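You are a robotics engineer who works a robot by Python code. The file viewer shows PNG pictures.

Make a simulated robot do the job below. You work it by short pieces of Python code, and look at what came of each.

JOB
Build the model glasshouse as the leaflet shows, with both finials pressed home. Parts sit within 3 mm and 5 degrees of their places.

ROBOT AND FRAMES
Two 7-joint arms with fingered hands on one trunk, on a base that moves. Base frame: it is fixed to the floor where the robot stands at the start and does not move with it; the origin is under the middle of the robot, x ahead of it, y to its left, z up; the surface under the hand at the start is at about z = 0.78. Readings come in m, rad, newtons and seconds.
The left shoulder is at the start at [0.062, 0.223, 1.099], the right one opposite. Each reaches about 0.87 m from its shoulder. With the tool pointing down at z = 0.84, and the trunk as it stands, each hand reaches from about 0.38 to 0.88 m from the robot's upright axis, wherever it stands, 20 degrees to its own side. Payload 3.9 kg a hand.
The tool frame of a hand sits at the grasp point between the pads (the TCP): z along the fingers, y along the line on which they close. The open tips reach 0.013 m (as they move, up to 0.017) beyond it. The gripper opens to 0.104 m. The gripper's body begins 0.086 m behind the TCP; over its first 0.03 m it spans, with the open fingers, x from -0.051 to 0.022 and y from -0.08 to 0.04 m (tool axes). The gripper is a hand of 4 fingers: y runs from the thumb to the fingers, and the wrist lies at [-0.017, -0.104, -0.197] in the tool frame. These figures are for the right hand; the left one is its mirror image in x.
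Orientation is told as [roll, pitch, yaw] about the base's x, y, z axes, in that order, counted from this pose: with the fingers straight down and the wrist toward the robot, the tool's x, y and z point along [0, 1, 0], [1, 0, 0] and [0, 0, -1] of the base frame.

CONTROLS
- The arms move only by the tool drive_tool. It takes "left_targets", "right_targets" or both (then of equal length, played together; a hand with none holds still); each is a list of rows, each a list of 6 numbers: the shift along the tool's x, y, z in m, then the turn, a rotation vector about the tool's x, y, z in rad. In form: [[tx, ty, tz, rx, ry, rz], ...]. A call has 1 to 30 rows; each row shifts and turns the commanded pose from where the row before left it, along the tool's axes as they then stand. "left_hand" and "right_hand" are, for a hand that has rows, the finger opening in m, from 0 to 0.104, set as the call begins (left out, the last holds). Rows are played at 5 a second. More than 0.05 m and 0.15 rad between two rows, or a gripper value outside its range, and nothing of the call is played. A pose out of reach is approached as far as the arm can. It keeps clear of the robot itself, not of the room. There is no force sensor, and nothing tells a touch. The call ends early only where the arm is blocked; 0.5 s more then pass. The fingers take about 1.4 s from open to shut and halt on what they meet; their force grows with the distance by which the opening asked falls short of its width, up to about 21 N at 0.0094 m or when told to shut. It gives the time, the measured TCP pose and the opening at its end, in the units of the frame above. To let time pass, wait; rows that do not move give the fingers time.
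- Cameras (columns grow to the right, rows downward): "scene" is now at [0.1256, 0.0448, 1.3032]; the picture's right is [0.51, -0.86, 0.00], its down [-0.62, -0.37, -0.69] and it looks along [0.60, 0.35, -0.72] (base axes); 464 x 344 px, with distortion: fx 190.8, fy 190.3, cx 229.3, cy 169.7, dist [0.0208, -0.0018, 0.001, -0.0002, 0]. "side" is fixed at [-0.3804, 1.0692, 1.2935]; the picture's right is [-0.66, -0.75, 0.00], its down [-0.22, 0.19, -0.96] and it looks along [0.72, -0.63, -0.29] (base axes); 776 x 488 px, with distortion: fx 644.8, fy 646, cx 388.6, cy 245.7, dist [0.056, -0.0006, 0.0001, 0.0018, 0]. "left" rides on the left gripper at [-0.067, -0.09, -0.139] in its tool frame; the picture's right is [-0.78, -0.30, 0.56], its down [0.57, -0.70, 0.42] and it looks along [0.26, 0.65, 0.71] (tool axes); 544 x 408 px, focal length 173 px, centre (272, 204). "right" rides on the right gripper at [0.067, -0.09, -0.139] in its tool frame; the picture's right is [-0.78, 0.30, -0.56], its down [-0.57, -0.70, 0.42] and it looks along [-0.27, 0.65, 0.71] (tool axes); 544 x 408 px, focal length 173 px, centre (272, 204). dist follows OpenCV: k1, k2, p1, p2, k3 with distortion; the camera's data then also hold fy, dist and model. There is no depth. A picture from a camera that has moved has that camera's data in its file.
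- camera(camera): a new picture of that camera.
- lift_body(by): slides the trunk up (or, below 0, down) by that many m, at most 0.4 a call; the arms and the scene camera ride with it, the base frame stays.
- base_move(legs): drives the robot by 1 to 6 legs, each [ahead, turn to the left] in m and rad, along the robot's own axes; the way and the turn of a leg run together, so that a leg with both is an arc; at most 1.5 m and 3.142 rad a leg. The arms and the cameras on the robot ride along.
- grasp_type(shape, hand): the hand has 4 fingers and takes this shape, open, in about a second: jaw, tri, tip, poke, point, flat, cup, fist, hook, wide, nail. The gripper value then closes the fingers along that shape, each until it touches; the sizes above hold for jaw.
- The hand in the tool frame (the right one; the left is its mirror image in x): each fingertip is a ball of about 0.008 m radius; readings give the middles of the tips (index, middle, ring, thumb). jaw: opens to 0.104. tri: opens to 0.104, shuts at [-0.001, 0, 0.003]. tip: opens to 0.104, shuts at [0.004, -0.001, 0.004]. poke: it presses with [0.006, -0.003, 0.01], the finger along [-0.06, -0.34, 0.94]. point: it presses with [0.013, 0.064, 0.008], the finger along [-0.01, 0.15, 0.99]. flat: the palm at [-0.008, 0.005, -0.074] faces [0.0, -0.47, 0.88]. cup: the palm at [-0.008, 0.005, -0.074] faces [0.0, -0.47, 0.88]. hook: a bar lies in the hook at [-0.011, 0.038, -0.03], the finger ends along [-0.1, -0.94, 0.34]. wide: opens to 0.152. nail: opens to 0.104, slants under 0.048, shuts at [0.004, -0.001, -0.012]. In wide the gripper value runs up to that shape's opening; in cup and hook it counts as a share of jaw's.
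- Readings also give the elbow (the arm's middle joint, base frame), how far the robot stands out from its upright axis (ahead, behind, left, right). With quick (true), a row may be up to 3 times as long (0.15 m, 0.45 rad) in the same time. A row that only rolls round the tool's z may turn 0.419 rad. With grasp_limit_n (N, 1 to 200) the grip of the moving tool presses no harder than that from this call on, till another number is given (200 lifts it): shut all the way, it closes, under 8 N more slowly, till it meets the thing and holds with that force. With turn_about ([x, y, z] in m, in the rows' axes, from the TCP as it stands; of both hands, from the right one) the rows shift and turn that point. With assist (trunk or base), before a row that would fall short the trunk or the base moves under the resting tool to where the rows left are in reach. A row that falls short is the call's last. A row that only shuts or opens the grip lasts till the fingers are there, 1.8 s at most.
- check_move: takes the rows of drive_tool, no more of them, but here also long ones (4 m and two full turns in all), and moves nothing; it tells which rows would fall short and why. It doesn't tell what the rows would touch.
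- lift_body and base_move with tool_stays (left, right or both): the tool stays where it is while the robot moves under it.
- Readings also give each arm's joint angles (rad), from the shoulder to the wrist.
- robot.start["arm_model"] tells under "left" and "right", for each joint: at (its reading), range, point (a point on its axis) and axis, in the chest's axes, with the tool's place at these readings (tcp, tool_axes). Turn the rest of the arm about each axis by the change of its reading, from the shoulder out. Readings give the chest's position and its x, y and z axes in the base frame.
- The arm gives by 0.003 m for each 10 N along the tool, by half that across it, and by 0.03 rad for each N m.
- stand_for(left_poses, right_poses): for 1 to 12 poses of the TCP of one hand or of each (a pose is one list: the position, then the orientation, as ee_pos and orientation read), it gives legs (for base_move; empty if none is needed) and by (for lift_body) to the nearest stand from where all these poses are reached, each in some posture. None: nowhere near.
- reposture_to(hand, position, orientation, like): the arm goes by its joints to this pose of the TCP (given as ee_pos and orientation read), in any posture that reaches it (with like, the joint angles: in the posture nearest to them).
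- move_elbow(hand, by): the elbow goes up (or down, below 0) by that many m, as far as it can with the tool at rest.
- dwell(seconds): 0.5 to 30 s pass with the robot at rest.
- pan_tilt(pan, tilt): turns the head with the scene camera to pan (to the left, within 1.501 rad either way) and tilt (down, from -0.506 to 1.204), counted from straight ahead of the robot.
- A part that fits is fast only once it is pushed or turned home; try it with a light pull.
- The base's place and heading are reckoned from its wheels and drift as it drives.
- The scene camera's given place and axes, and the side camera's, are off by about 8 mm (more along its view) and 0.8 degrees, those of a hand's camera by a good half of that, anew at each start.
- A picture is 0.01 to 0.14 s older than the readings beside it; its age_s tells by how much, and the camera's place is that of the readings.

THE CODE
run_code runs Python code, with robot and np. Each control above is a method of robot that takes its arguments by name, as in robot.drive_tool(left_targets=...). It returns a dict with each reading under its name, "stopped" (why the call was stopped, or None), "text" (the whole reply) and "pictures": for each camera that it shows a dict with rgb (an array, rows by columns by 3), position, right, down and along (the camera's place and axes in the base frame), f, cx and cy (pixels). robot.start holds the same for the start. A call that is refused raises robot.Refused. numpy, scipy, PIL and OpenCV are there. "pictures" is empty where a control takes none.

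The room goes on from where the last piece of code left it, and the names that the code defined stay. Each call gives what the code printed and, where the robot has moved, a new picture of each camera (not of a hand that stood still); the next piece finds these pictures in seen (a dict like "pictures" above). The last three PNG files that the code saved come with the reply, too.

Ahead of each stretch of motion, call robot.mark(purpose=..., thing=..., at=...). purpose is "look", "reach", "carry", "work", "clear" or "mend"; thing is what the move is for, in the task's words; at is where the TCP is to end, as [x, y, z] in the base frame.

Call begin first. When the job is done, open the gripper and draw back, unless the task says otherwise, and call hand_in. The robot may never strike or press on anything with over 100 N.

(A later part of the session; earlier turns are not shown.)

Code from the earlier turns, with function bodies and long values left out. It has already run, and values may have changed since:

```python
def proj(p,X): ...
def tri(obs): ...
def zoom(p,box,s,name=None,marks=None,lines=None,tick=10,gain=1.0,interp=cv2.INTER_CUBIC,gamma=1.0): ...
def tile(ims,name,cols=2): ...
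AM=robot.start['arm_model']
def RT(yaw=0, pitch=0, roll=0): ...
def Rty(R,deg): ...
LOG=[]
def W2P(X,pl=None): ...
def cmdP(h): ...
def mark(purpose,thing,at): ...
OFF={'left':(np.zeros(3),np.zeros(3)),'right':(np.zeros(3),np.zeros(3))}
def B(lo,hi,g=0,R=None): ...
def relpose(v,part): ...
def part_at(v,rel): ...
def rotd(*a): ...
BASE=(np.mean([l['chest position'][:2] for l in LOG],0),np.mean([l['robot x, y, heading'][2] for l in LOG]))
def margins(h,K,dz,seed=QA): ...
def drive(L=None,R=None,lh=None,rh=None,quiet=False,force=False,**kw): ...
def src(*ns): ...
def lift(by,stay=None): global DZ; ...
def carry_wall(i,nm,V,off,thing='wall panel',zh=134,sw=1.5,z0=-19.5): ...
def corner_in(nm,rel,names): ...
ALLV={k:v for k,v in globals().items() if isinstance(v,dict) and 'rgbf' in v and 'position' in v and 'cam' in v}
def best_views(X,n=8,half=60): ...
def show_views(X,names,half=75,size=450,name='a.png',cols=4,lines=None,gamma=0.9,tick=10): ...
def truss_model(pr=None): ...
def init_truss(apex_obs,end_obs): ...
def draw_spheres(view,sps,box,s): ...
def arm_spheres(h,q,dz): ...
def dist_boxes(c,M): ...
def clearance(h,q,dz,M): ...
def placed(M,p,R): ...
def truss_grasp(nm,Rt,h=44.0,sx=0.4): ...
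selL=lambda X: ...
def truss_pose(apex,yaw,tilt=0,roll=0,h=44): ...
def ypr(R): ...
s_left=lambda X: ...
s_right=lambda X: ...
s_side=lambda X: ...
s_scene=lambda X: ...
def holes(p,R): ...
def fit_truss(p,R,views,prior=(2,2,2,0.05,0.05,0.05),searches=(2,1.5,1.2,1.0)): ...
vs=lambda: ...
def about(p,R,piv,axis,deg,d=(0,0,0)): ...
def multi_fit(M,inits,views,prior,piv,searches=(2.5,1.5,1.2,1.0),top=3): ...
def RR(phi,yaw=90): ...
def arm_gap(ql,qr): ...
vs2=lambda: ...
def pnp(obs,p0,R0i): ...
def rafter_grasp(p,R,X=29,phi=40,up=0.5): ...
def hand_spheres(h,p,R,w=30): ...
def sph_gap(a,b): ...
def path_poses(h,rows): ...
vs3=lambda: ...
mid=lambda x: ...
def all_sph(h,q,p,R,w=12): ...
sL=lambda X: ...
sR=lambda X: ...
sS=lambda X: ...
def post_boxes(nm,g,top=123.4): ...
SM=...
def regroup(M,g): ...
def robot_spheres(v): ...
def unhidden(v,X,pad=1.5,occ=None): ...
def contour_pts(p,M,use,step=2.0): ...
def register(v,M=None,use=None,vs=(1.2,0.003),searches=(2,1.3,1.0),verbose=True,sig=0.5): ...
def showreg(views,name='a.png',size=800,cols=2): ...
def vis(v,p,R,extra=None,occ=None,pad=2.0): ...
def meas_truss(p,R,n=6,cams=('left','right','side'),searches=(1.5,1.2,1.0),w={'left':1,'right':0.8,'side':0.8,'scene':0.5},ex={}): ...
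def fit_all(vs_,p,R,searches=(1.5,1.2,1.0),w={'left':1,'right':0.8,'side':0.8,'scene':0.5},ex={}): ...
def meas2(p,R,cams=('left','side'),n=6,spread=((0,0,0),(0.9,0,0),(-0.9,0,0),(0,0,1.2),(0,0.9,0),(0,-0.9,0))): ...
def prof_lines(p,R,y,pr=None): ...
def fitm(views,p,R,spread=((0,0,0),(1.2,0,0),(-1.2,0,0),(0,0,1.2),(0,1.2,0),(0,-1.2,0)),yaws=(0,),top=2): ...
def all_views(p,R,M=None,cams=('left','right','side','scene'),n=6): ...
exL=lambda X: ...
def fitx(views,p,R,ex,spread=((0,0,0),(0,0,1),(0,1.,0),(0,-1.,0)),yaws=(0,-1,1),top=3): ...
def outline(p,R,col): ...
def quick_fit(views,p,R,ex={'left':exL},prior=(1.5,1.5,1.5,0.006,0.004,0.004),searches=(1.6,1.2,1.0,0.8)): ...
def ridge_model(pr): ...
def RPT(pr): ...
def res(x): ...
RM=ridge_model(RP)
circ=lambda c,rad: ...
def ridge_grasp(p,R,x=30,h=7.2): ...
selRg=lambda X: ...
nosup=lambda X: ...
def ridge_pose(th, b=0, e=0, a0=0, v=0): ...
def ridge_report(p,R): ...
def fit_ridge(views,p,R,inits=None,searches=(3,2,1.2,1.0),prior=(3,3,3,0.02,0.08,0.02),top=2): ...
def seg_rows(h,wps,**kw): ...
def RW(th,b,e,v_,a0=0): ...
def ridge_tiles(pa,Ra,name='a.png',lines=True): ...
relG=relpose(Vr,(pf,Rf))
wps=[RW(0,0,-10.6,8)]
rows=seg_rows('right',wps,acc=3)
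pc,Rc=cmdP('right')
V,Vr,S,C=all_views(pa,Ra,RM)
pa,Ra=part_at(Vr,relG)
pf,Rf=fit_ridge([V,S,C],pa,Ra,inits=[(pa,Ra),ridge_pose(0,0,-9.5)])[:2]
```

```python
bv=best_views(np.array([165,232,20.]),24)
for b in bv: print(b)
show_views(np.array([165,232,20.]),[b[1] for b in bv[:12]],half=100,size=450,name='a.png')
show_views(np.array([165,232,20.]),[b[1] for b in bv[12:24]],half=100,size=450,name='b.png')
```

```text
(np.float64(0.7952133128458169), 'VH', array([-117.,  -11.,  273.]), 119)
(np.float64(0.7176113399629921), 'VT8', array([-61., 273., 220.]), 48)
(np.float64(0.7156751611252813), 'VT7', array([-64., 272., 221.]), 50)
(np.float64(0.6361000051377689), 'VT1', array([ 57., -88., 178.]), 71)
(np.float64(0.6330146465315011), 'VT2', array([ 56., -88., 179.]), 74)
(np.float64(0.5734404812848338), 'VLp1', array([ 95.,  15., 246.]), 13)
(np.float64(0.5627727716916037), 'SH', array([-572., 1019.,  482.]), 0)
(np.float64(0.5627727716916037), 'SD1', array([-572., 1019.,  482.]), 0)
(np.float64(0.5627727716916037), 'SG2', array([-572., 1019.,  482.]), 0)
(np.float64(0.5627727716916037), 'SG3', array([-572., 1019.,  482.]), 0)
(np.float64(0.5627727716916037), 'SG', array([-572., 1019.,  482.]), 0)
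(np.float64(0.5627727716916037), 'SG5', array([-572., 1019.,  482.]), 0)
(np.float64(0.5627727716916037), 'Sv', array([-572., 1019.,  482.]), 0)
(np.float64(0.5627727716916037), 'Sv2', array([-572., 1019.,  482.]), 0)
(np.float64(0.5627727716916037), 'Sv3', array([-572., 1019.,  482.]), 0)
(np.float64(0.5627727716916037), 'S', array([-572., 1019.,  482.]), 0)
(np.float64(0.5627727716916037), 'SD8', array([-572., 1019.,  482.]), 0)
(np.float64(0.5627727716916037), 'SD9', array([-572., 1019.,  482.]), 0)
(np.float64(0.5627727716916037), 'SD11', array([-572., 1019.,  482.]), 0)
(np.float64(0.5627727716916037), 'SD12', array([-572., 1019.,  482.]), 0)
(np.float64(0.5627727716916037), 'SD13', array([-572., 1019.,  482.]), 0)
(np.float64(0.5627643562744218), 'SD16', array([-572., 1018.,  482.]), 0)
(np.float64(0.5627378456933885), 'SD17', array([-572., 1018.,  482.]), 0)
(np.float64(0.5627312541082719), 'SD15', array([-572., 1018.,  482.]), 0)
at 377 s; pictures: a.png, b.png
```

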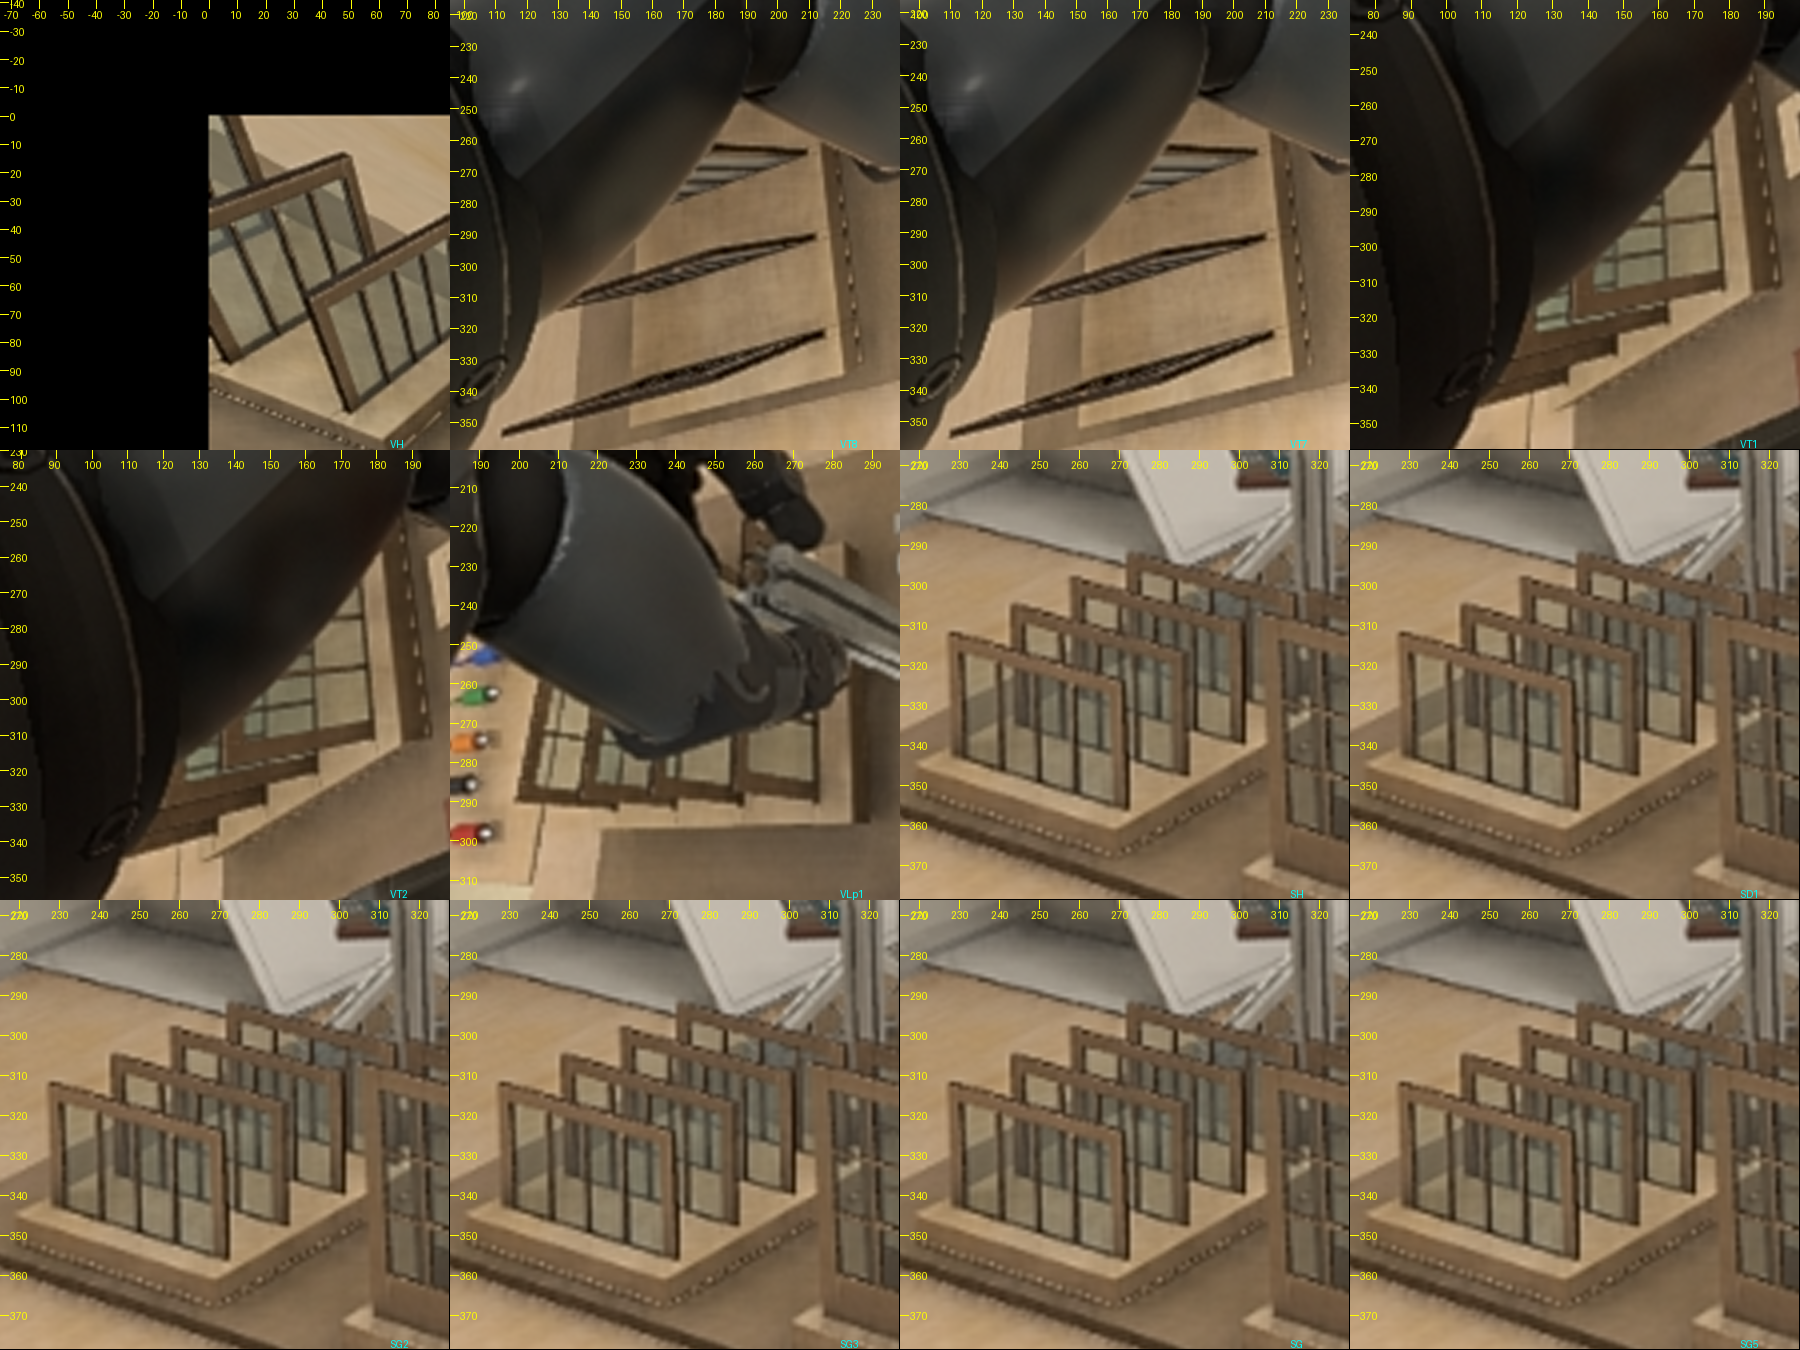

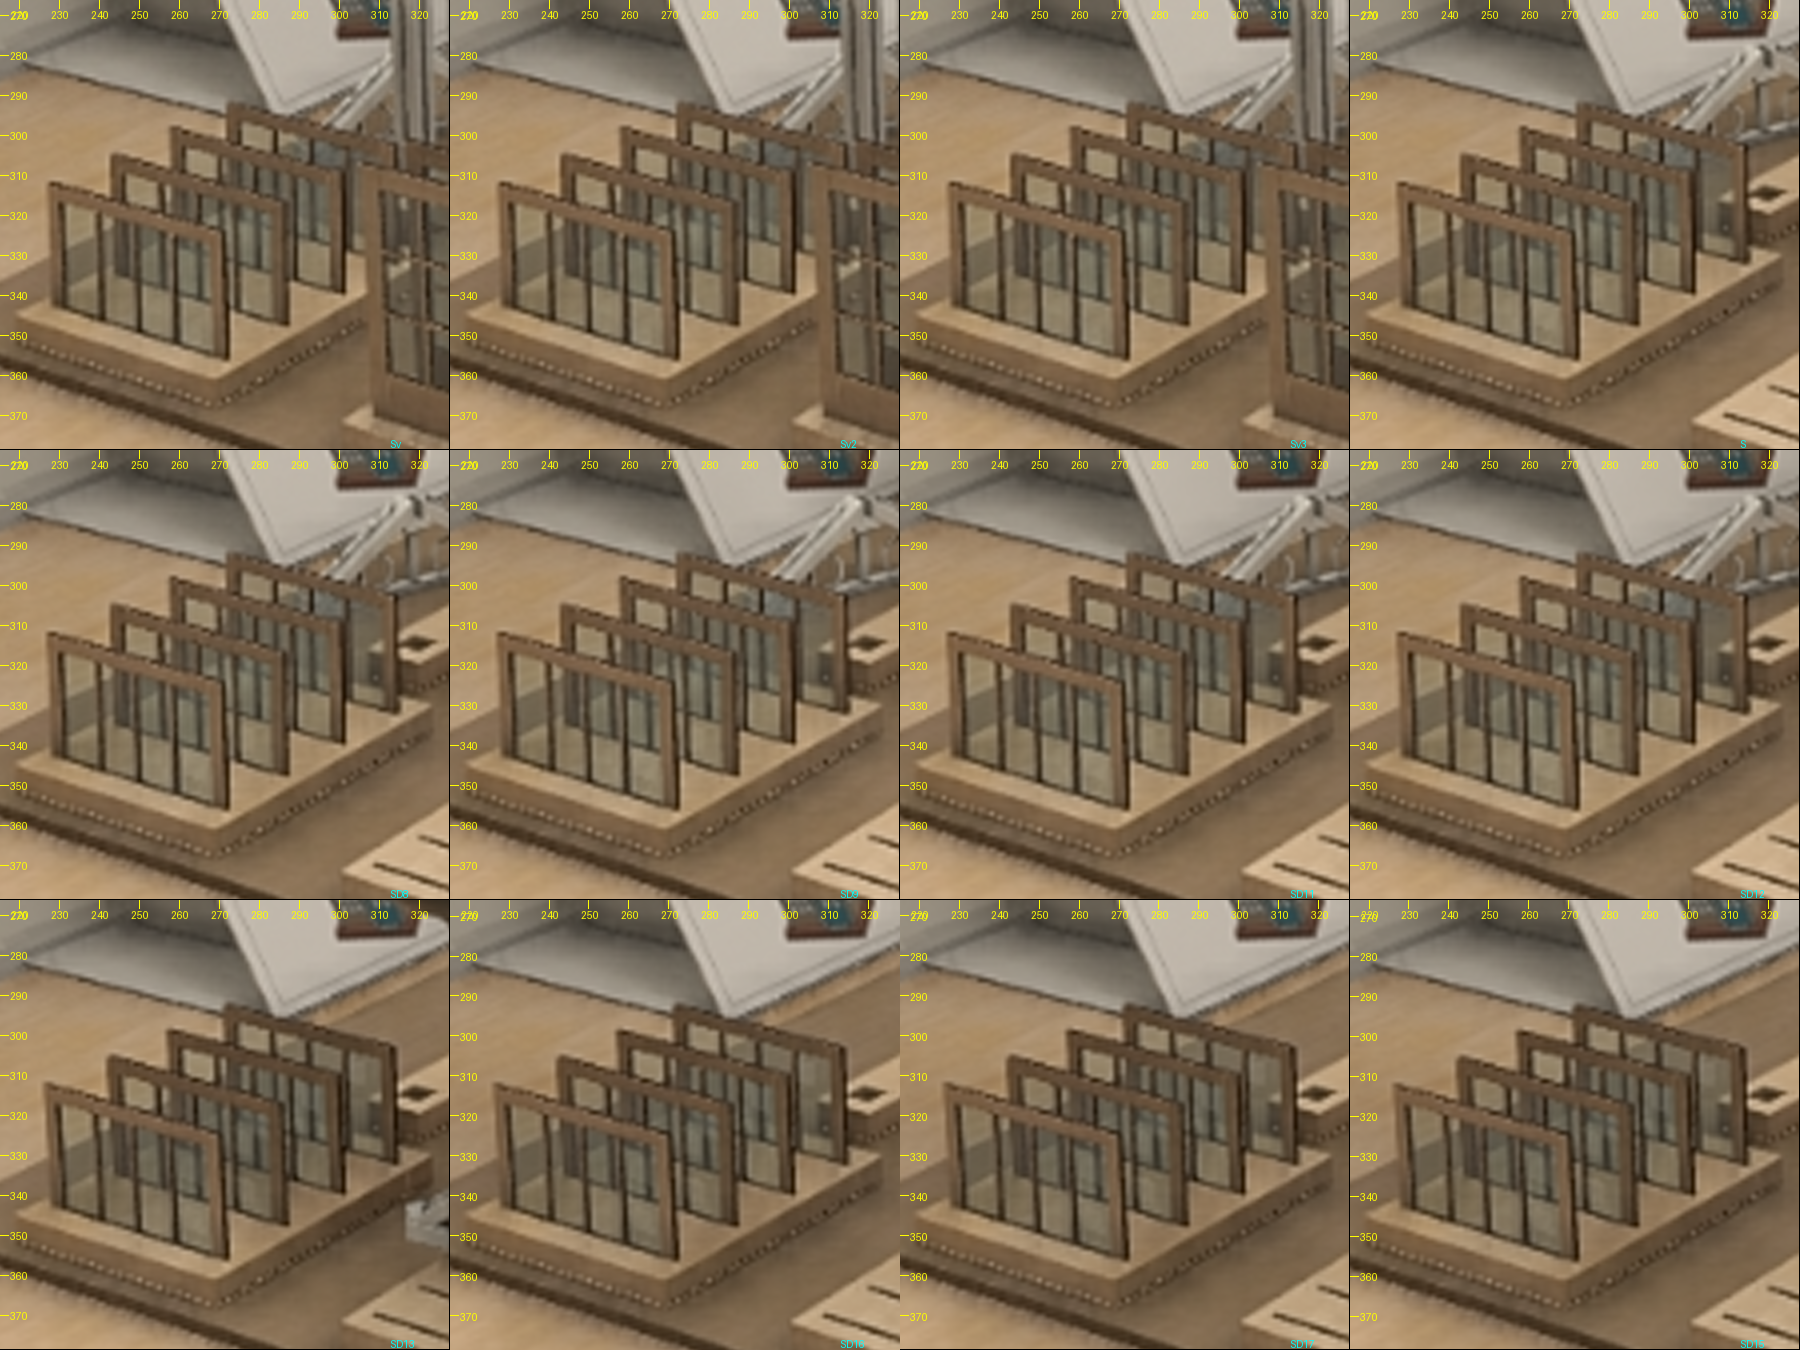

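```python
zoom(V,(245,210,335,310),14,'a.png',gamma=0.8,tick=5)
q=proj(C,np.array([165,232,20.]))[0]
zoom(C,(q[0]-25,q[1]-25,q[0]+25,q[1]+25),20,'b.png',gamma=0.8,tick=5)
for nm,obs in {'4tn':[(S,(270,324)),(Vr,(80,99))],'4tf':[(S,(226,311.5)),(Vr,(134,86.5))],'4bn':[(S,(272.3,356)),(Vr,(85.5,128.5))],
 '3tn':[(S,(286,316.7)),(Vr,(105.7,116))],'3tf':[(S,(242,304.7)),(Vr,(153,100.5))],'3bn':[(S,(287.3,347.3)),(Vr,(108.3,142.7))],
 '2tf':[(S,(257,298.3)),(Vr,(170.3,113.5))],'1tf':[(S,(271,292)),(Vr,(187.3,126.3))]}.items():
    X,e=tri([(a,np.array(b,float)) for a,b in obs]); print(nm,np.round(X,1),e,np.round(proj(V,X)[0],1))
```

```text
4tn [114.7 289.4  49.6] [array([0.1, 0.1]), array([ 0.1, -0.2])] [299.2 294.1]
4tf [215.8 289.   49. ] [array([0.1, 0.1]), array([ 0.1, -0.2])] [250.9 277.3]
4bn [113.7 289.1  -7.9] [array([-0., -0.]), array([-0.,  0.])] [314.4 295.7]
3tn [114.  251.2  49.6] [array([-0.2, -0.2]), array([-0.1,  0.3])] [304.2 267.8]
3tf [215.7 250.9  48.9] [array([-0., -0.]), array([-0.,  0.])] [256.6 256.6]
3bn [114.1 250.8  -7.7] [array([-0., -0.]), array([-0.,  0.])] [317.6 272.5]
2tf [215.  213.7  49. ] [array([-0.1, -0.1]), array([-0. ,  0.1])] [262.  237.9]
1tf [215.3 175.7  48.6] [array([0., 0.]), array([ 0., -0.])] [266.8 220.1]
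at 377 s; pictures: a.png, b.png
```

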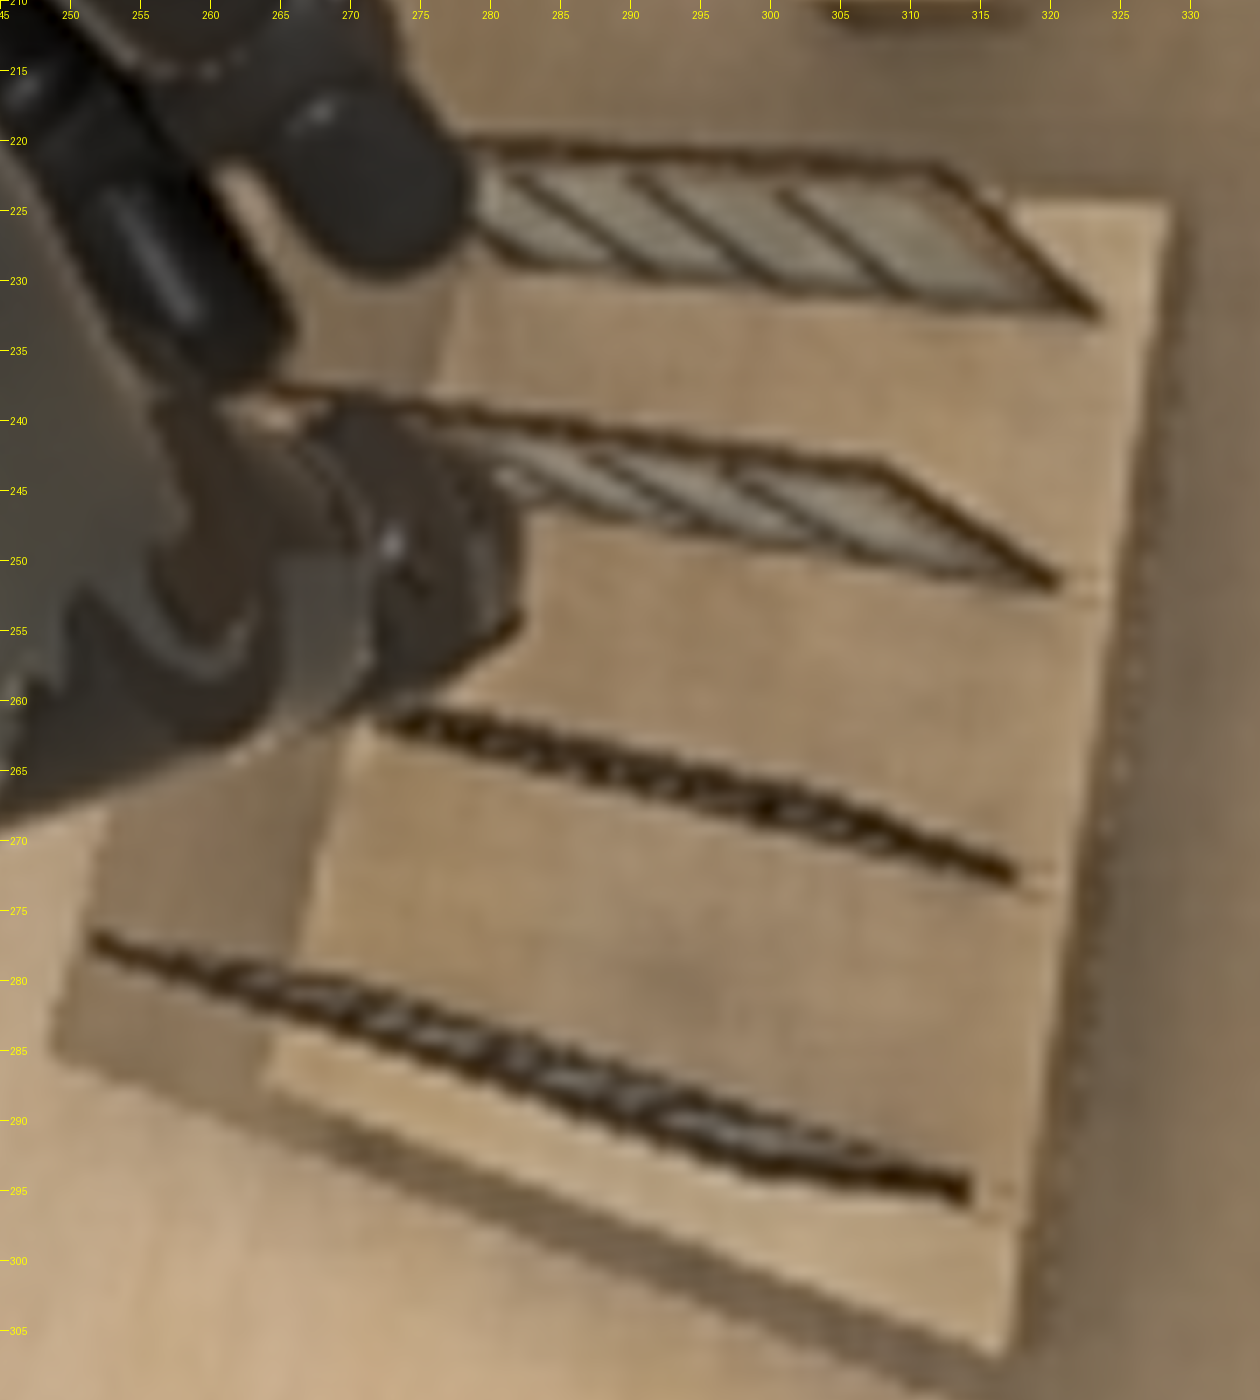

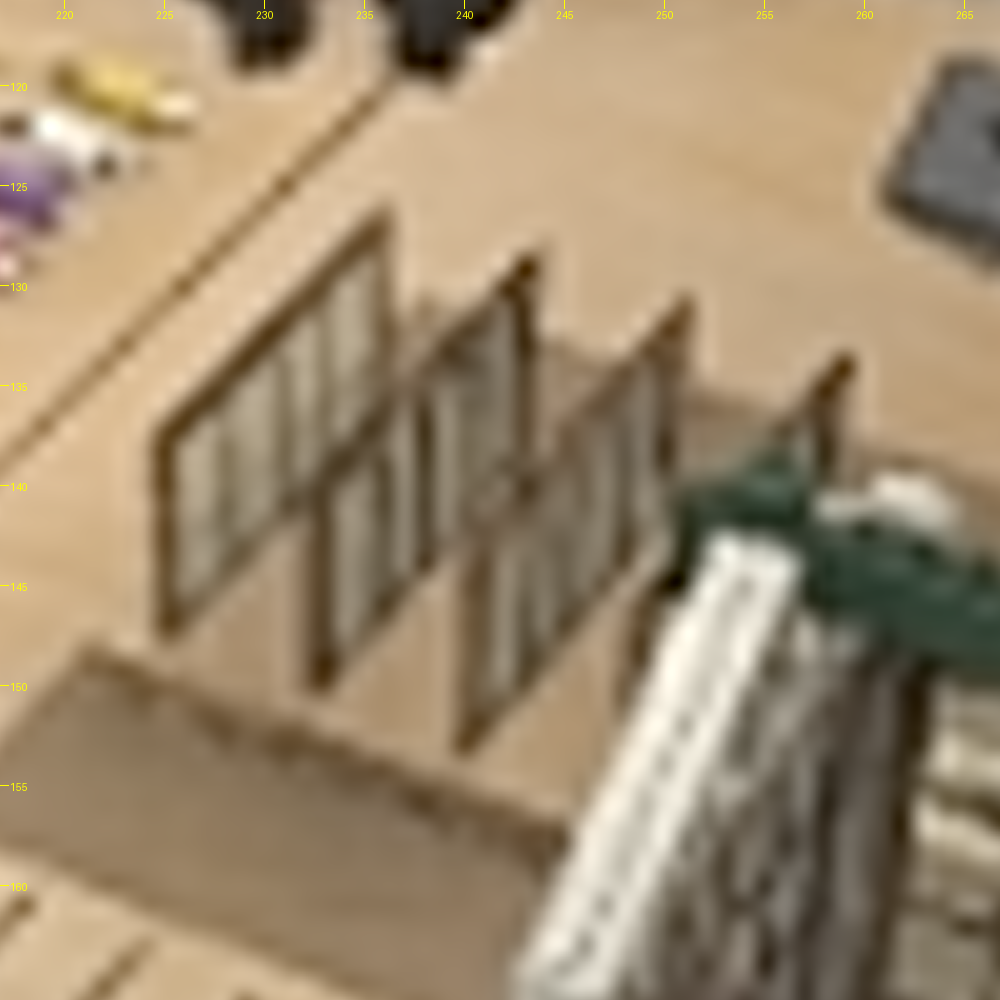

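```python
print(BASE, W2P(np.r_[np.array(BASE[0])*1000,0]))
BASE_keep=BASE
def pane_tool(side,vc,al,s=63):
    # side -1 near, +1 far; al = angle above the horizontal
    a=np.radians(al); return np.array([side*(63.5-s*np.cos(a)),vc,134.7+s*np.sin(a)]),RT(0,-side*(90-al))
K={}
for v_ in (175,289): 
    K['pk%d'%v_]=((165,v_,46),RT(-90)); K['up%d'%v_]=((165,v_,135),RT(-90))
for sd_,n_ in((-1,'N'),(1,'F')):
    for vc,m_ in((52.4,'L'),(-52.3,'R')):
        for al in (78,56): K[n_+m_+str(al)]=pane_tool(sd_,vc,al)
print(list(K))
qs=np.array(LOG[-1]['left_joint angles'])
for fw in (0,50,100,140):
    BASE=(np.array(BASE_keep[0])+fw/1000*np.array([np.cos(BASE_keep[1]),np.sin(BASE_keep[1])]),BASE_keep[1])
    for dz in (0,0.06,0.12):
        m,Q=margins('left',K,dz,qs); print(fw,dz,np.round(m,2))
BASE=BASE_keep
print(AM['left']['range'])
```

```text
(array([-0.0484, -0.0066]), np.float64(0.2879583333333333)) [-567.5769 -104.9267 -811.9256]
['pk175', 'up175', 'pk289', 'up289', 'NL78', 'NL56', 'NR78', 'NR56', 'FL78', 'FL56', 'FR78', 'FR56']
0 0 [-1.   -1.   -1.   -1.    0.27  0.54  0.36  0.56  0.36  0.21  0.45  0.34]
0 0.06 [-1.   -1.   -1.   -1.    0.23  0.62  0.33  0.64  0.37  0.27  0.46  0.41]
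0 0.12 [-1.   -1.   -1.   -1.    0.24  0.66  0.33  0.69  0.42  0.37  0.51  0.5 ]
50 0 [ 0.46  0.37 -1.   -1.    0.09  0.5   0.19  0.58  0.18  0.06  0.26  0.23]
50 0.06 [ 0.44  0.44 -1.   -1.    0.05  0.45  0.15  0.55  0.19  0.12  0.28  0.28]
50 0.12 [-1.    0.47 -1.   -1.    0.06  0.44  0.15  0.53  0.24  0.22  0.34  0.36]
100 0 [ 0.58  0.49  0.39  0.3  -1.    0.3   0.03  0.4   0.01 -1.    0.09  0.14]
100 0.06 [ 0.63  0.55  0.41  0.36 -1.    0.25 -1.    0.35  0.03 -1.    0.11  0.17]
100 0.12 [ 0.67  0.61 -1.    0.41 -1.    0.24 -1.    0.34  0.09  0.09  0.18  0.25]
140 0 [ 0.64  0.53  0.47  0.38 -1.    0.15 -1.    0.26 -1.   -1.   -1.    0.06]
140 0.06 [ 0.69  0.6   0.52  0.44 -1.    0.1  -1.    0.2  -1.   -1.   -1.    0.09]
140 0.12 [ 0.74  0.67  0.56  0.5  -1.    0.09 -1.    0.19 -1.   -1.    0.08  0.17]
[[-1.15192, 2.96706], [-0.40143, 2.56563], [-2.56563, 2.56563], [0.03491, 2.51327], [-2.86234, 2.86234], [-2.00713, 2.00713], [-3.00197, 3.00197]]
at 377 s; pictures: none, as the robot has not moved
```

```python
res=[]
for yaw in (-90,90):
  for tau in (0,10,20,30):
    for ug in (135,150,165):
        sg=1 if yaw<0 else -1
        K={}
        for v_ in (175,213,251,289): K['pk%d'%v_]=((ug,v_,45),Rty(RT(yaw),sg*tau))
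        K['up']=((ug,289,75),Rty(RT(yaw),sg*tau))
        o=[]
        for dz in (-0.04,0,0.06):
            m,Q=margins('left',K,dz,qs); o.append(np.round(m,2))
        print(yaw,tau,ug,*o, np.round(Rty(RT(yaw),sg*tau)[:,2],2), np.round(Q[0],2))
```

```text
-90 0 135 [-1. -1. -1. -1. -1.] [-1. -1. -1. -1. -1.] [-1. -1. -1. -1. -1.] [ 0.  0. -1.] [ 1.26  0.54 -0.62  0.33  1.59 -1.58 -1.64]
-90 0 150 [-1. -1. -1. -1. -1.] [-1. -1. -1. -1. -1.] [-1. -1. -1. -1. -1.] [ 0.  0. -1.] [ 1.2   0.59 -0.63  0.48  1.6  -1.58 -1.56]
-90 0 165 [-1. -1. -1. -1. -1.] [-1. -1. -1. -1. -1.] [-1. -1. -1. -1. -1.] [ 0.  0. -1.] [ 1.2   0.59 -0.64  0.51  1.6  -1.57 -1.54]
-90 10 135 [ 0.59  0.52  0.4  -1.   -1.  ] [ 0.62  0.55  0.38 -1.   -1.  ] [ 0.66  0.53 -1.   -1.   -1.  ] [ 0.17  0.   -0.98] [ 1.1   0.77 -0.81  0.78  1.83 -1.34 -1.56]
-90 10 150 [ 0.54  0.39 -1.   -1.   -1.  ] [ 0.57 -1.   -1.   -1.   -1.  ] [ 0.41 -1.   -1.   -1.   -1.  ] [ 0.17  0.   -0.98] [ 1.2   0.59 -0.65  0.44  1.66 -1.43 -1.7 ]
-90 10 165 [-1. -1. -1. -1. -1.] [-1. -1. -1. -1. -1.] [-1. -1. -1. -1. -1.] [ 0.17  0.   -0.98] [ 1.23  0.56 -0.6   0.38  1.59 -1.44 -1.72]
-90 20 135 [0.76 0.7  0.64 0.56 0.53] [0.8  0.74 0.68 0.59 0.57] [0.85 0.79 0.72 0.55 0.61] [ 0.34  0.   -0.94] [ 0.93  0.9  -0.74  1.11  1.8  -1.16 -1.54]
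-90 20 150 [0.74 0.68 0.61 0.5  0.47] [0.78 0.72 0.64 0.32 0.48] [ 0.82  0.76  0.6  -1.   -1.  ] [ 0.34  0.   -0.94] [ 0.99  0.84 -0.74  0.98  1.79 -1.18 -1.59]
-90 20 165 [ 0.71  0.65  0.55 -1.   -1.  ] [ 0.75  0.68  0.46 -1.   -1.  ] [ 0.78  0.59 -1.   -1.   -1.  ] [ 0.34  0.   -0.94] [ 1.05  0.76 -0.73  0.82  1.77 -1.22 -1.65]
-90 30 135 [0.92 0.86 0.8  0.73 0.7 ] [0.96 0.9  0.84 0.76 0.74] [1.02 0.95 0.88 0.8  0.78] [ 0.5   0.   -0.87] [ 0.78  0.97 -0.66  1.31  1.74 -0.99 -1.57]
-90 30 150 [0.9  0.84 0.78 0.71 0.68] [0.94 0.88 0.81 0.74 0.71] [1.   0.93 0.86 0.77 0.76] [ 0.5   0.   -0.87] [ 0.83  0.92 -0.67  1.22  1.74 -1.01 -1.6 ]
-90 30 165 [0.88 0.82 0.76 0.68 0.65] [0.92 0.86 0.79 0.7  0.68] [0.97 0.9  0.81 0.54 0.66] [ 0.5   0.   -0.87] [ 0.88  0.87 -0.67  1.11  1.74 -1.03 -1.65]
90 0 135 [0.4  0.41 0.42 0.44 0.42] [0.42 0.43 0.44 0.46 0.44] [0.43 0.45 0.47 0.49 0.47] [ 0.  0. -1.] [ 1.43  0.64 -1.71  1.02  1.29 -1.57  2.29]
90 0 150 [0.39 0.4  0.42 0.44 0.42] [0.41 0.43 0.44 0.46 0.44] [0.43 0.45 0.47 0.5  0.48] [ 0.  0. -1.] [ 1.4   0.56 -1.65  0.86  1.25 -1.58  2.21]
90 0 165 [0.38 0.4  0.42 0.44 0.41] [0.4  0.42 0.44 0.47 0.44] [0.46 0.48 0.52 0.49 0.51] [ 0.  0. -1.] [ 1.39  0.42 -1.64  0.61  1.24 -1.55  2.1 ]
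90 10 135 [0.43 0.44 0.45 0.47 0.46] [0.43 0.44 0.45 0.48 0.47] [0.4  0.42 0.45 0.48 0.48] [ 0.17 -0.   -0.98] [ 1.26  0.76 -1.46  1.25  0.97 -1.61  2.45]
90 10 150 [0.43 0.44 0.46 0.48 0.47] [0.43 0.44 0.46 0.48 0.48] [0.41 0.43 0.46 0.5  0.49] [ 0.17 -0.   -0.98] [ 1.25  0.7  -1.42  1.13  0.94 -1.6   2.39]
90 10 165 [0.43 0.45 0.46 0.48 0.47] [0.43 0.45 0.47 0.49 0.48] [0.42 0.45 0.49 0.53 0.51] [ 0.17 -0.   -0.98] [ 1.25  0.62 -1.38  1.    0.9  -1.58  2.33]
90 20 135 [0.36 0.38 0.41 0.44 0.45] [0.32 0.35 0.39 0.44 0.44] [0.28 0.34 0.39 0.46 0.44] [ 0.34 -0.   -0.94] [ 0.86  0.63 -0.88  1.32  0.34 -1.72  2.34]
90 20 150 [0.37 0.39 0.42 0.45 0.46] [0.33 0.36 0.41 0.45 0.45] [0.32 0.37 0.42 0.48 0.46] [ 0.34 -0.   -0.94] [ 0.9   0.59 -0.88  1.22  0.35 -1.69  2.32]
90 20 165 [0.37 0.4  0.43 0.47 0.47] [0.34 0.38 0.42 0.47 0.47] [0.36 0.41 0.46 0.52 0.49] [ 0.34 -0.   -0.94] [ 0.94  0.56 -0.9   1.13  0.36 -1.64  2.31]
90 30 135 [0.19 0.26 0.32 0.39 0.39] [0.26 0.29 0.35 0.42 0.39] [0.39 0.43 0.47 0.52 0.46] [ 0.5  -0.   -0.87] [ 0.6   0.32 -0.42  1.32 -0.27 -1.61  2.15]
90 30 150 [0.22 0.28 0.35 0.41 0.41] [0.29 0.33 0.38 0.44 0.42] [0.42 0.45 0.5  0.55 0.49] [ 0.5  -0.   -0.87] [ 0.66  0.34 -0.46  1.25 -0.22 -1.59  2.18]
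90 30 165 [0.25 0.31 0.37 0.44 0.43] [0.32 0.36 0.41 0.48 0.44] [0.44 0.48 0.53 0.58 0.52] [ 0.5  -0.   -0.87] [ 0.72  0.35 -0.5   1.17 -0.16 -1.56  2.21]
at 377 s; pictures: none, as the robot has not moved
```

```python
RIDGE=regroup(placed(RM,np.array([0,0,164.8]),rotd(0,0,-90)),44)
ROOF=[B([-68,-120,123],[68,120,140]),B([-35,-120,140],[35,120,165]),B([-10,-120,165],[10,120,187])]
for tau in (0,6,12):
    K={}
    for v_ in (175,213,251,289): K['pk%d'%v_]=((165,v_,45),Rty(RT(90),-tau))
    for sd_,n_ in((-1,'N'),(1,'F')):
        for vc,m_ in((52.4,'L'),(-52.3,'R')):
            for al in (78,56):
                p_,R_=pane_tool(sd_,vc,al); K[n_+m_+str(al)]=(p_,Rty(R_,-tau))
    for dz in (0.06,0.10):
        m,Q=margins('left',K,dz,qs); print('tau',tau,'dz',dz)
        for (k,x),mm,q in zip(K.items(),m,Q):
            if k in('pk175','pk289','NL78','NL56','NR78','FL78','FL56','FR56'): print('  ',k,round(mm,2),np.round(q,2),clearance('left',q,dz,ROOF+SM))
```

```text
tau 0 dz 0.06
   pk175 0.46 [ 1.39  0.42 -1.64  0.61  1.24 -1.55  2.1 ] {'upper': 157, 'fore': 21, 'j6': 51, 'wrist': 56, 'cam': 151}
   pk289 0.49 [ 1.34  0.55 -1.64  0.53  1.23 -1.42  1.92] {'upper': 164, 'fore': 32, 'j6': 56, 'wrist': 101, 'cam': 165}
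   NL78 0.23 [ 1.33  1.39 -1.18  2.28  1.3  -1.34  1.25] {'upper': 367, 'fore': 218, 'j6': 208, 'wrist': 129, 'cam': 178}
   NL56 0.62 [ 1.68  1.18 -1.53  1.85  1.79 -1.39  0.98] {'upper': 350, 'fore': 190, 'j6': 184, 'wrist': 105, 'cam': 152}
   NR78 0.33 [ 1.66  1.11 -1.47  2.19  1.33 -1.32  1.49] {'upper': 337, 'fore': 219, 'j6': 208, 'wrist': 129, 'cam': 178}
   FL78 0.37 [ 0.97  1.19 -0.97  2.14  0.65 -1.25  1.25] {'upper': 318, 'fore': 149, 'j6': 149, 'wrist': 97, 'cam': 123}
   FL56 0.27 [ 0.36  0.85 -0.62  2.24 -0.13 -1.18  1.11] {'upper': 312, 'fore': 123, 'j6': 121, 'wrist': 80, 'cam': 107}
   FR56 0.41 [ 0.54  0.55 -0.82  2.1  -0.29 -1.37  1.11] {'upper': 224, 'fore': 122, 'j6': 121, 'wrist': 80, 'cam': 107}
tau 0 dz 0.1
   pk175 -1.0 [ 1.4   0.3  -1.96  0.44  1.54 -1.41  2.08] {'upper': 178, 'fore': 30, 'j6': 49, 'wrist': 53, 'cam': 148}
   pk289 -1.0 [ 1.35  0.48 -1.97  0.46  1.53 -1.3   1.95] {'upper': 184, 'fore': 36, 'j6': 52, 'wrist': 97, 'cam': 159}
   NL78 0.23 [ 1.19  1.35 -1.16  2.28  1.17 -1.32  1.27] {'upper': 379, 'fore': 218, 'j6': 208, 'wrist': 129, 'cam': 178}
   NL56 0.66 [ 1.57  1.16 -1.51  1.86  1.71 -1.35  1.  ] {'upper': 364, 'fore': 190, 'j6': 184, 'wrist': 105, 'cam': 152}
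   NR78 0.32 [ 1.54  1.08 -1.47  2.19  1.21 -1.31  1.52] {'upper': 341, 'fore': 219, 'j6': 208, 'wrist': 129, 'cam': 178}
   FL78 0.4 [ 0.86  1.13 -0.95  2.12  0.53 -1.23  1.25] {'upper': 324, 'fore': 149, 'j6': 149, 'wrist': 97, 'cam': 123}
   FL56 0.33 [ 0.28  0.81 -0.64  2.18 -0.24 -1.09  1.14] {'upper': 327, 'fore': 122, 'j6': 120, 'wrist': 80, 'cam': 107}
   FR56 0.46 [ 0.46  0.53 -0.84  2.05 -0.38 -1.28  1.14] {'upper': 244, 'fore': 122, 'j6': 120, 'wrist': 80, 'cam': 107}
tau 6 dz 0.06
   pk175 0.44 [ 1.32  0.58 -1.5   0.89  1.05 -1.56  2.27] {'upper': 168, 'fore': 11, 'j6': 35, 'wrist': 43, 'cam': 138}
   pk289 0.54 [ 1.22  0.72 -1.36  0.84  0.94 -1.47  2.08] {'upper': 187, 'fore': 30, 'j6': 40, 'wrist': 90, 'cam': 153}
   NL78 0.23 [ 1.16  1.41 -1.01  2.29  1.31 -1.3   1.24] {'upper': 368, 'fore': 217, 'j6': 205, 'wrist': 127, 'cam': 183}
   NL56 0.64 [ 1.59  1.22 -1.44  1.86  1.81 -1.36  1.01] {'upper': 350, 'fore': 190, 'j6': 181, 'wrist': 103, 'cam': 157}
   NR78 0.3 [ 1.53  1.16 -1.35  2.22  1.3  -1.29  1.5 ] {'upper': 331, 'fore': 217, 'j6': 206, 'wrist': 127, 'cam': 183}
   FL78 0.37 [ 0.87  1.2  -0.86  2.15  0.68 -1.17  1.24] {'upper': 324, 'fore': 149, 'j6': 148, 'wrist': 95, 'cam': 130}
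   FL56 0.26 [ 0.33  0.94 -0.6   2.26 -0.06 -1.05  1.2 ] {'upper': 332, 'fore': 121, 'j6': 120, 'wrist': 78, 'cam': 114}
   FR56 0.37 [ 0.52  0.63 -0.8   2.14 -0.22 -1.27  1.18] {'upper': 239, 'fore': 122, 'j6': 120, 'wrist': 78, 'cam': 114}
tau 6 dz 0.1
   pk175 0.49 [ 1.24  0.48 -1.42  0.75  0.94 -1.52  2.23] {'upper': 172, 'fore': 12, 'j6': 36, 'wrist': 43, 'cam': 138}
   pk289 0.61 [ 1.17  0.62 -1.36  0.7   0.9  -1.4   2.07] {'upper': 190, 'fore': 29, 'j6': 40, 'wrist': 90, 'cam': 153}
   NL78 0.23 [ 1.03  1.37 -1.    2.29  1.19 -1.28  1.26] {'upper': 380, 'fore': 217, 'j6': 205, 'wrist': 127, 'cam': 183}
   NL56 0.64 [ 1.49  1.2  -1.42  1.87  1.72 -1.32  1.02] {'upper': 364, 'fore': 190, 'j6': 181, 'wrist': 103, 'cam': 157}
   NR78 0.3 [ 1.4   1.12 -1.34  2.22  1.17 -1.28  1.52] {'upper': 338, 'fore': 217, 'j6': 206, 'wrist': 127, 'cam': 183}
   FL78 0.39 [ 0.77  1.15 -0.87  2.12  0.57 -1.13  1.24] {'upper': 333, 'fore': 149, 'j6': 148, 'wrist': 95, 'cam': 130}
   FL56 0.32 [ 0.26  0.89 -0.62  2.19 -0.17 -0.97  1.22] {'upper': 345, 'fore': 121, 'j6': 119, 'wrist': 78, 'cam': 114}
   FR56 0.43 [ 0.44  0.61 -0.82  2.08 -0.32 -1.18  1.21] {'upper': 258, 'fore': 121, 'j6': 119, 'wrist': 78, 'cam': 114}
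tau 12 dz 0.06
   pk175 0.41 [ 1.2   0.63 -1.3   1.04  0.81 -1.6   2.34] {'upper': 167, 'fore': -5, 'j6': 15, 'wrist': 29, 'cam': 125}
   pk289 0.53 [ 1.1   0.78 -1.19  1.    0.75 -1.48  2.17] {'upper': 198, 'fore': 22, 'j6': 25, 'wrist': 79, 'cam': 141}
   NL78 0.22 [ 1.    1.42 -0.86  2.29  1.33 -1.25  1.24] {'upper': 370, 'fore': 216, 'j6': 200, 'wrist': 124, 'cam': 187}
   NL56 0.64 [ 1.5   1.26 -1.34  1.88  1.82 -1.34  1.03] {'upper': 351, 'fore': 190, 'j6': 176, 'wrist': 100, 'cam': 161}
   NR78 0.27 [ 1.38  1.19 -1.21  2.24  1.26 -1.26  1.51] {'upper': 327, 'fore': 215, 'j6': 201, 'wrist': 124, 'cam': 187}
   FL78 0.37 [ 0.78  1.22 -0.78  2.15  0.72 -1.07  1.23] {'upper': 332, 'fore': 147, 'j6': 146, 'wrist': 91, 'cam': 135}
   FL56 0.26 [ 0.31  1.03 -0.58  2.26 -0.   -0.91  1.29] {'upper': 349, 'fore': 118, 'j6': 116, 'wrist': 74, 'cam': 119}
   FR56 0.35 [ 0.49  0.7  -0.78  2.17 -0.17 -1.15  1.25] {'upper': 257, 'fore': 118, 'j6': 117, 'wrist': 74, 'cam': 119}
tau 12 dz 0.1
   pk175 0.45 [ 1.09  0.53 -1.17  0.91  0.65 -1.56  2.3 ] {'upper': 168, 'fore': -5, 'j6': 16, 'wrist': 29, 'cam': 125}
   pk289 0.58 [ 1.03  0.68 -1.12  0.88  0.65 -1.42  2.15] {'upper': 198, 'fore': 20, 'j6': 26, 'wrist': 79, 'cam': 141}
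   NL78 0.22 [ 0.89  1.37 -0.86  2.29  1.21 -1.22  1.25] {'upper': 383, 'fore': 216, 'j6': 200, 'wrist': 124, 'cam': 187}
   NL56 0.63 [ 1.39  1.24 -1.32  1.88  1.73 -1.29  1.04] {'upper': 365, 'fore': 189, 'j6': 176, 'wrist': 100, 'cam': 161}
   NR78 0.28 [ 1.25  1.15 -1.21  2.24  1.13 -1.25  1.52] {'upper': 333, 'fore': 215, 'j6': 201, 'wrist': 124, 'cam': 187}
   FL78 0.39 [ 0.7   1.17 -0.8   2.12  0.61 -1.03  1.24] {'upper': 343, 'fore': 147, 'j6': 146, 'wrist': 91, 'cam': 135}
   FL56 0.32 [ 0.23  0.95 -0.6   2.19 -0.12 -0.84  1.3 ] {'upper': 360, 'fore': 118, 'j6': 116, 'wrist': 74, 'cam': 119}
   FR56 0.41 [ 0.41  0.67 -0.8   2.1  -0.27 -1.06  1.28] {'upper': 274, 'fore': 118, 'j6': 116, 'wrist': 74, 'cam': 119}
at 377 s; pictures: none, as the robot has not moved
```

```python
for X_ in ((124.2,-174,0),(124.2,-229,0)):
    print([(round(b[0],2),b[1],b[2].tolist()) for b in best_views(np.array(X_),10)])
bv=[b[1] for b in best_views(np.array([124.2,-174,0]),40) if ALLV[b[1]]['cam']!='side'][:12]
show_views(np.array([124.2,-174,-2]),bv,half=28,size=450,name='a.png',tick=5)
bv2=[b[1] for b in best_views(np.array([124.2,-229,0]),40) if ALLV[b[1]]['cam']!='side'][:12]
show_views(np.array([124.2,-229,-2]),bv2,half=28,size=450,name='b.png',tick=5)
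```

```text
[(np.float64(1.27), 'VT5', [122.0, -16.0, 192.0]), (np.float64(1.11), 'VT1', [57.0, -88.0, 178.0]), (np.float64(1.1), 'VT2', [56.0, -88.0, 179.0]), (np.float64(0.94), 'VT6', [128.0, 28.0, 192.0]), (np.float64(0.88), 'V2', [-16.0, -100.0, 238.0]), (np.float64(0.8), 'VFM', [-9.0, -95.0, 264.0]), (np.float64(0.7), 'VR3', [59.0, -43.0, 240.0]), (np.float64(0.7), 'VG', [63.0, -39.0, 240.0]), (np.float64(0.7), 'v', [63.0, -38.0, 241.0]), (np.float64(0.69), 'VG3', [61.0, -38.0, 244.0])]
[(np.float64(1.23), 'VT1', [57.0, -88.0, 178.0]), (np.float64(1.21), 'VT2', [56.0, -88.0, 179.0]), (np.float64(1.02), 'V2', [-16.0, -100.0, 238.0]), (np.float64(0.92), 'VFM', [-9.0, -95.0, 264.0]), (np.float64(0.89), 'VT6', [128.0, 28.0, 192.0]), (np.float64(0.75), 'VR18', [16.0, -388.0, 139.0]), (np.float64(0.73), 'VR15', [-50.0, -352.0, 106.0]), (np.float64(0.73), 'VR16', [-51.0, -352.0, 105.0]), (np.float64(0.73), 'VT0', [61.0, -89.0, 302.0]), (np.float64(0.72), 'VR14', [31.0, -363.0, 182.0])]
at 377 s; pictures: a.png, b.png
```

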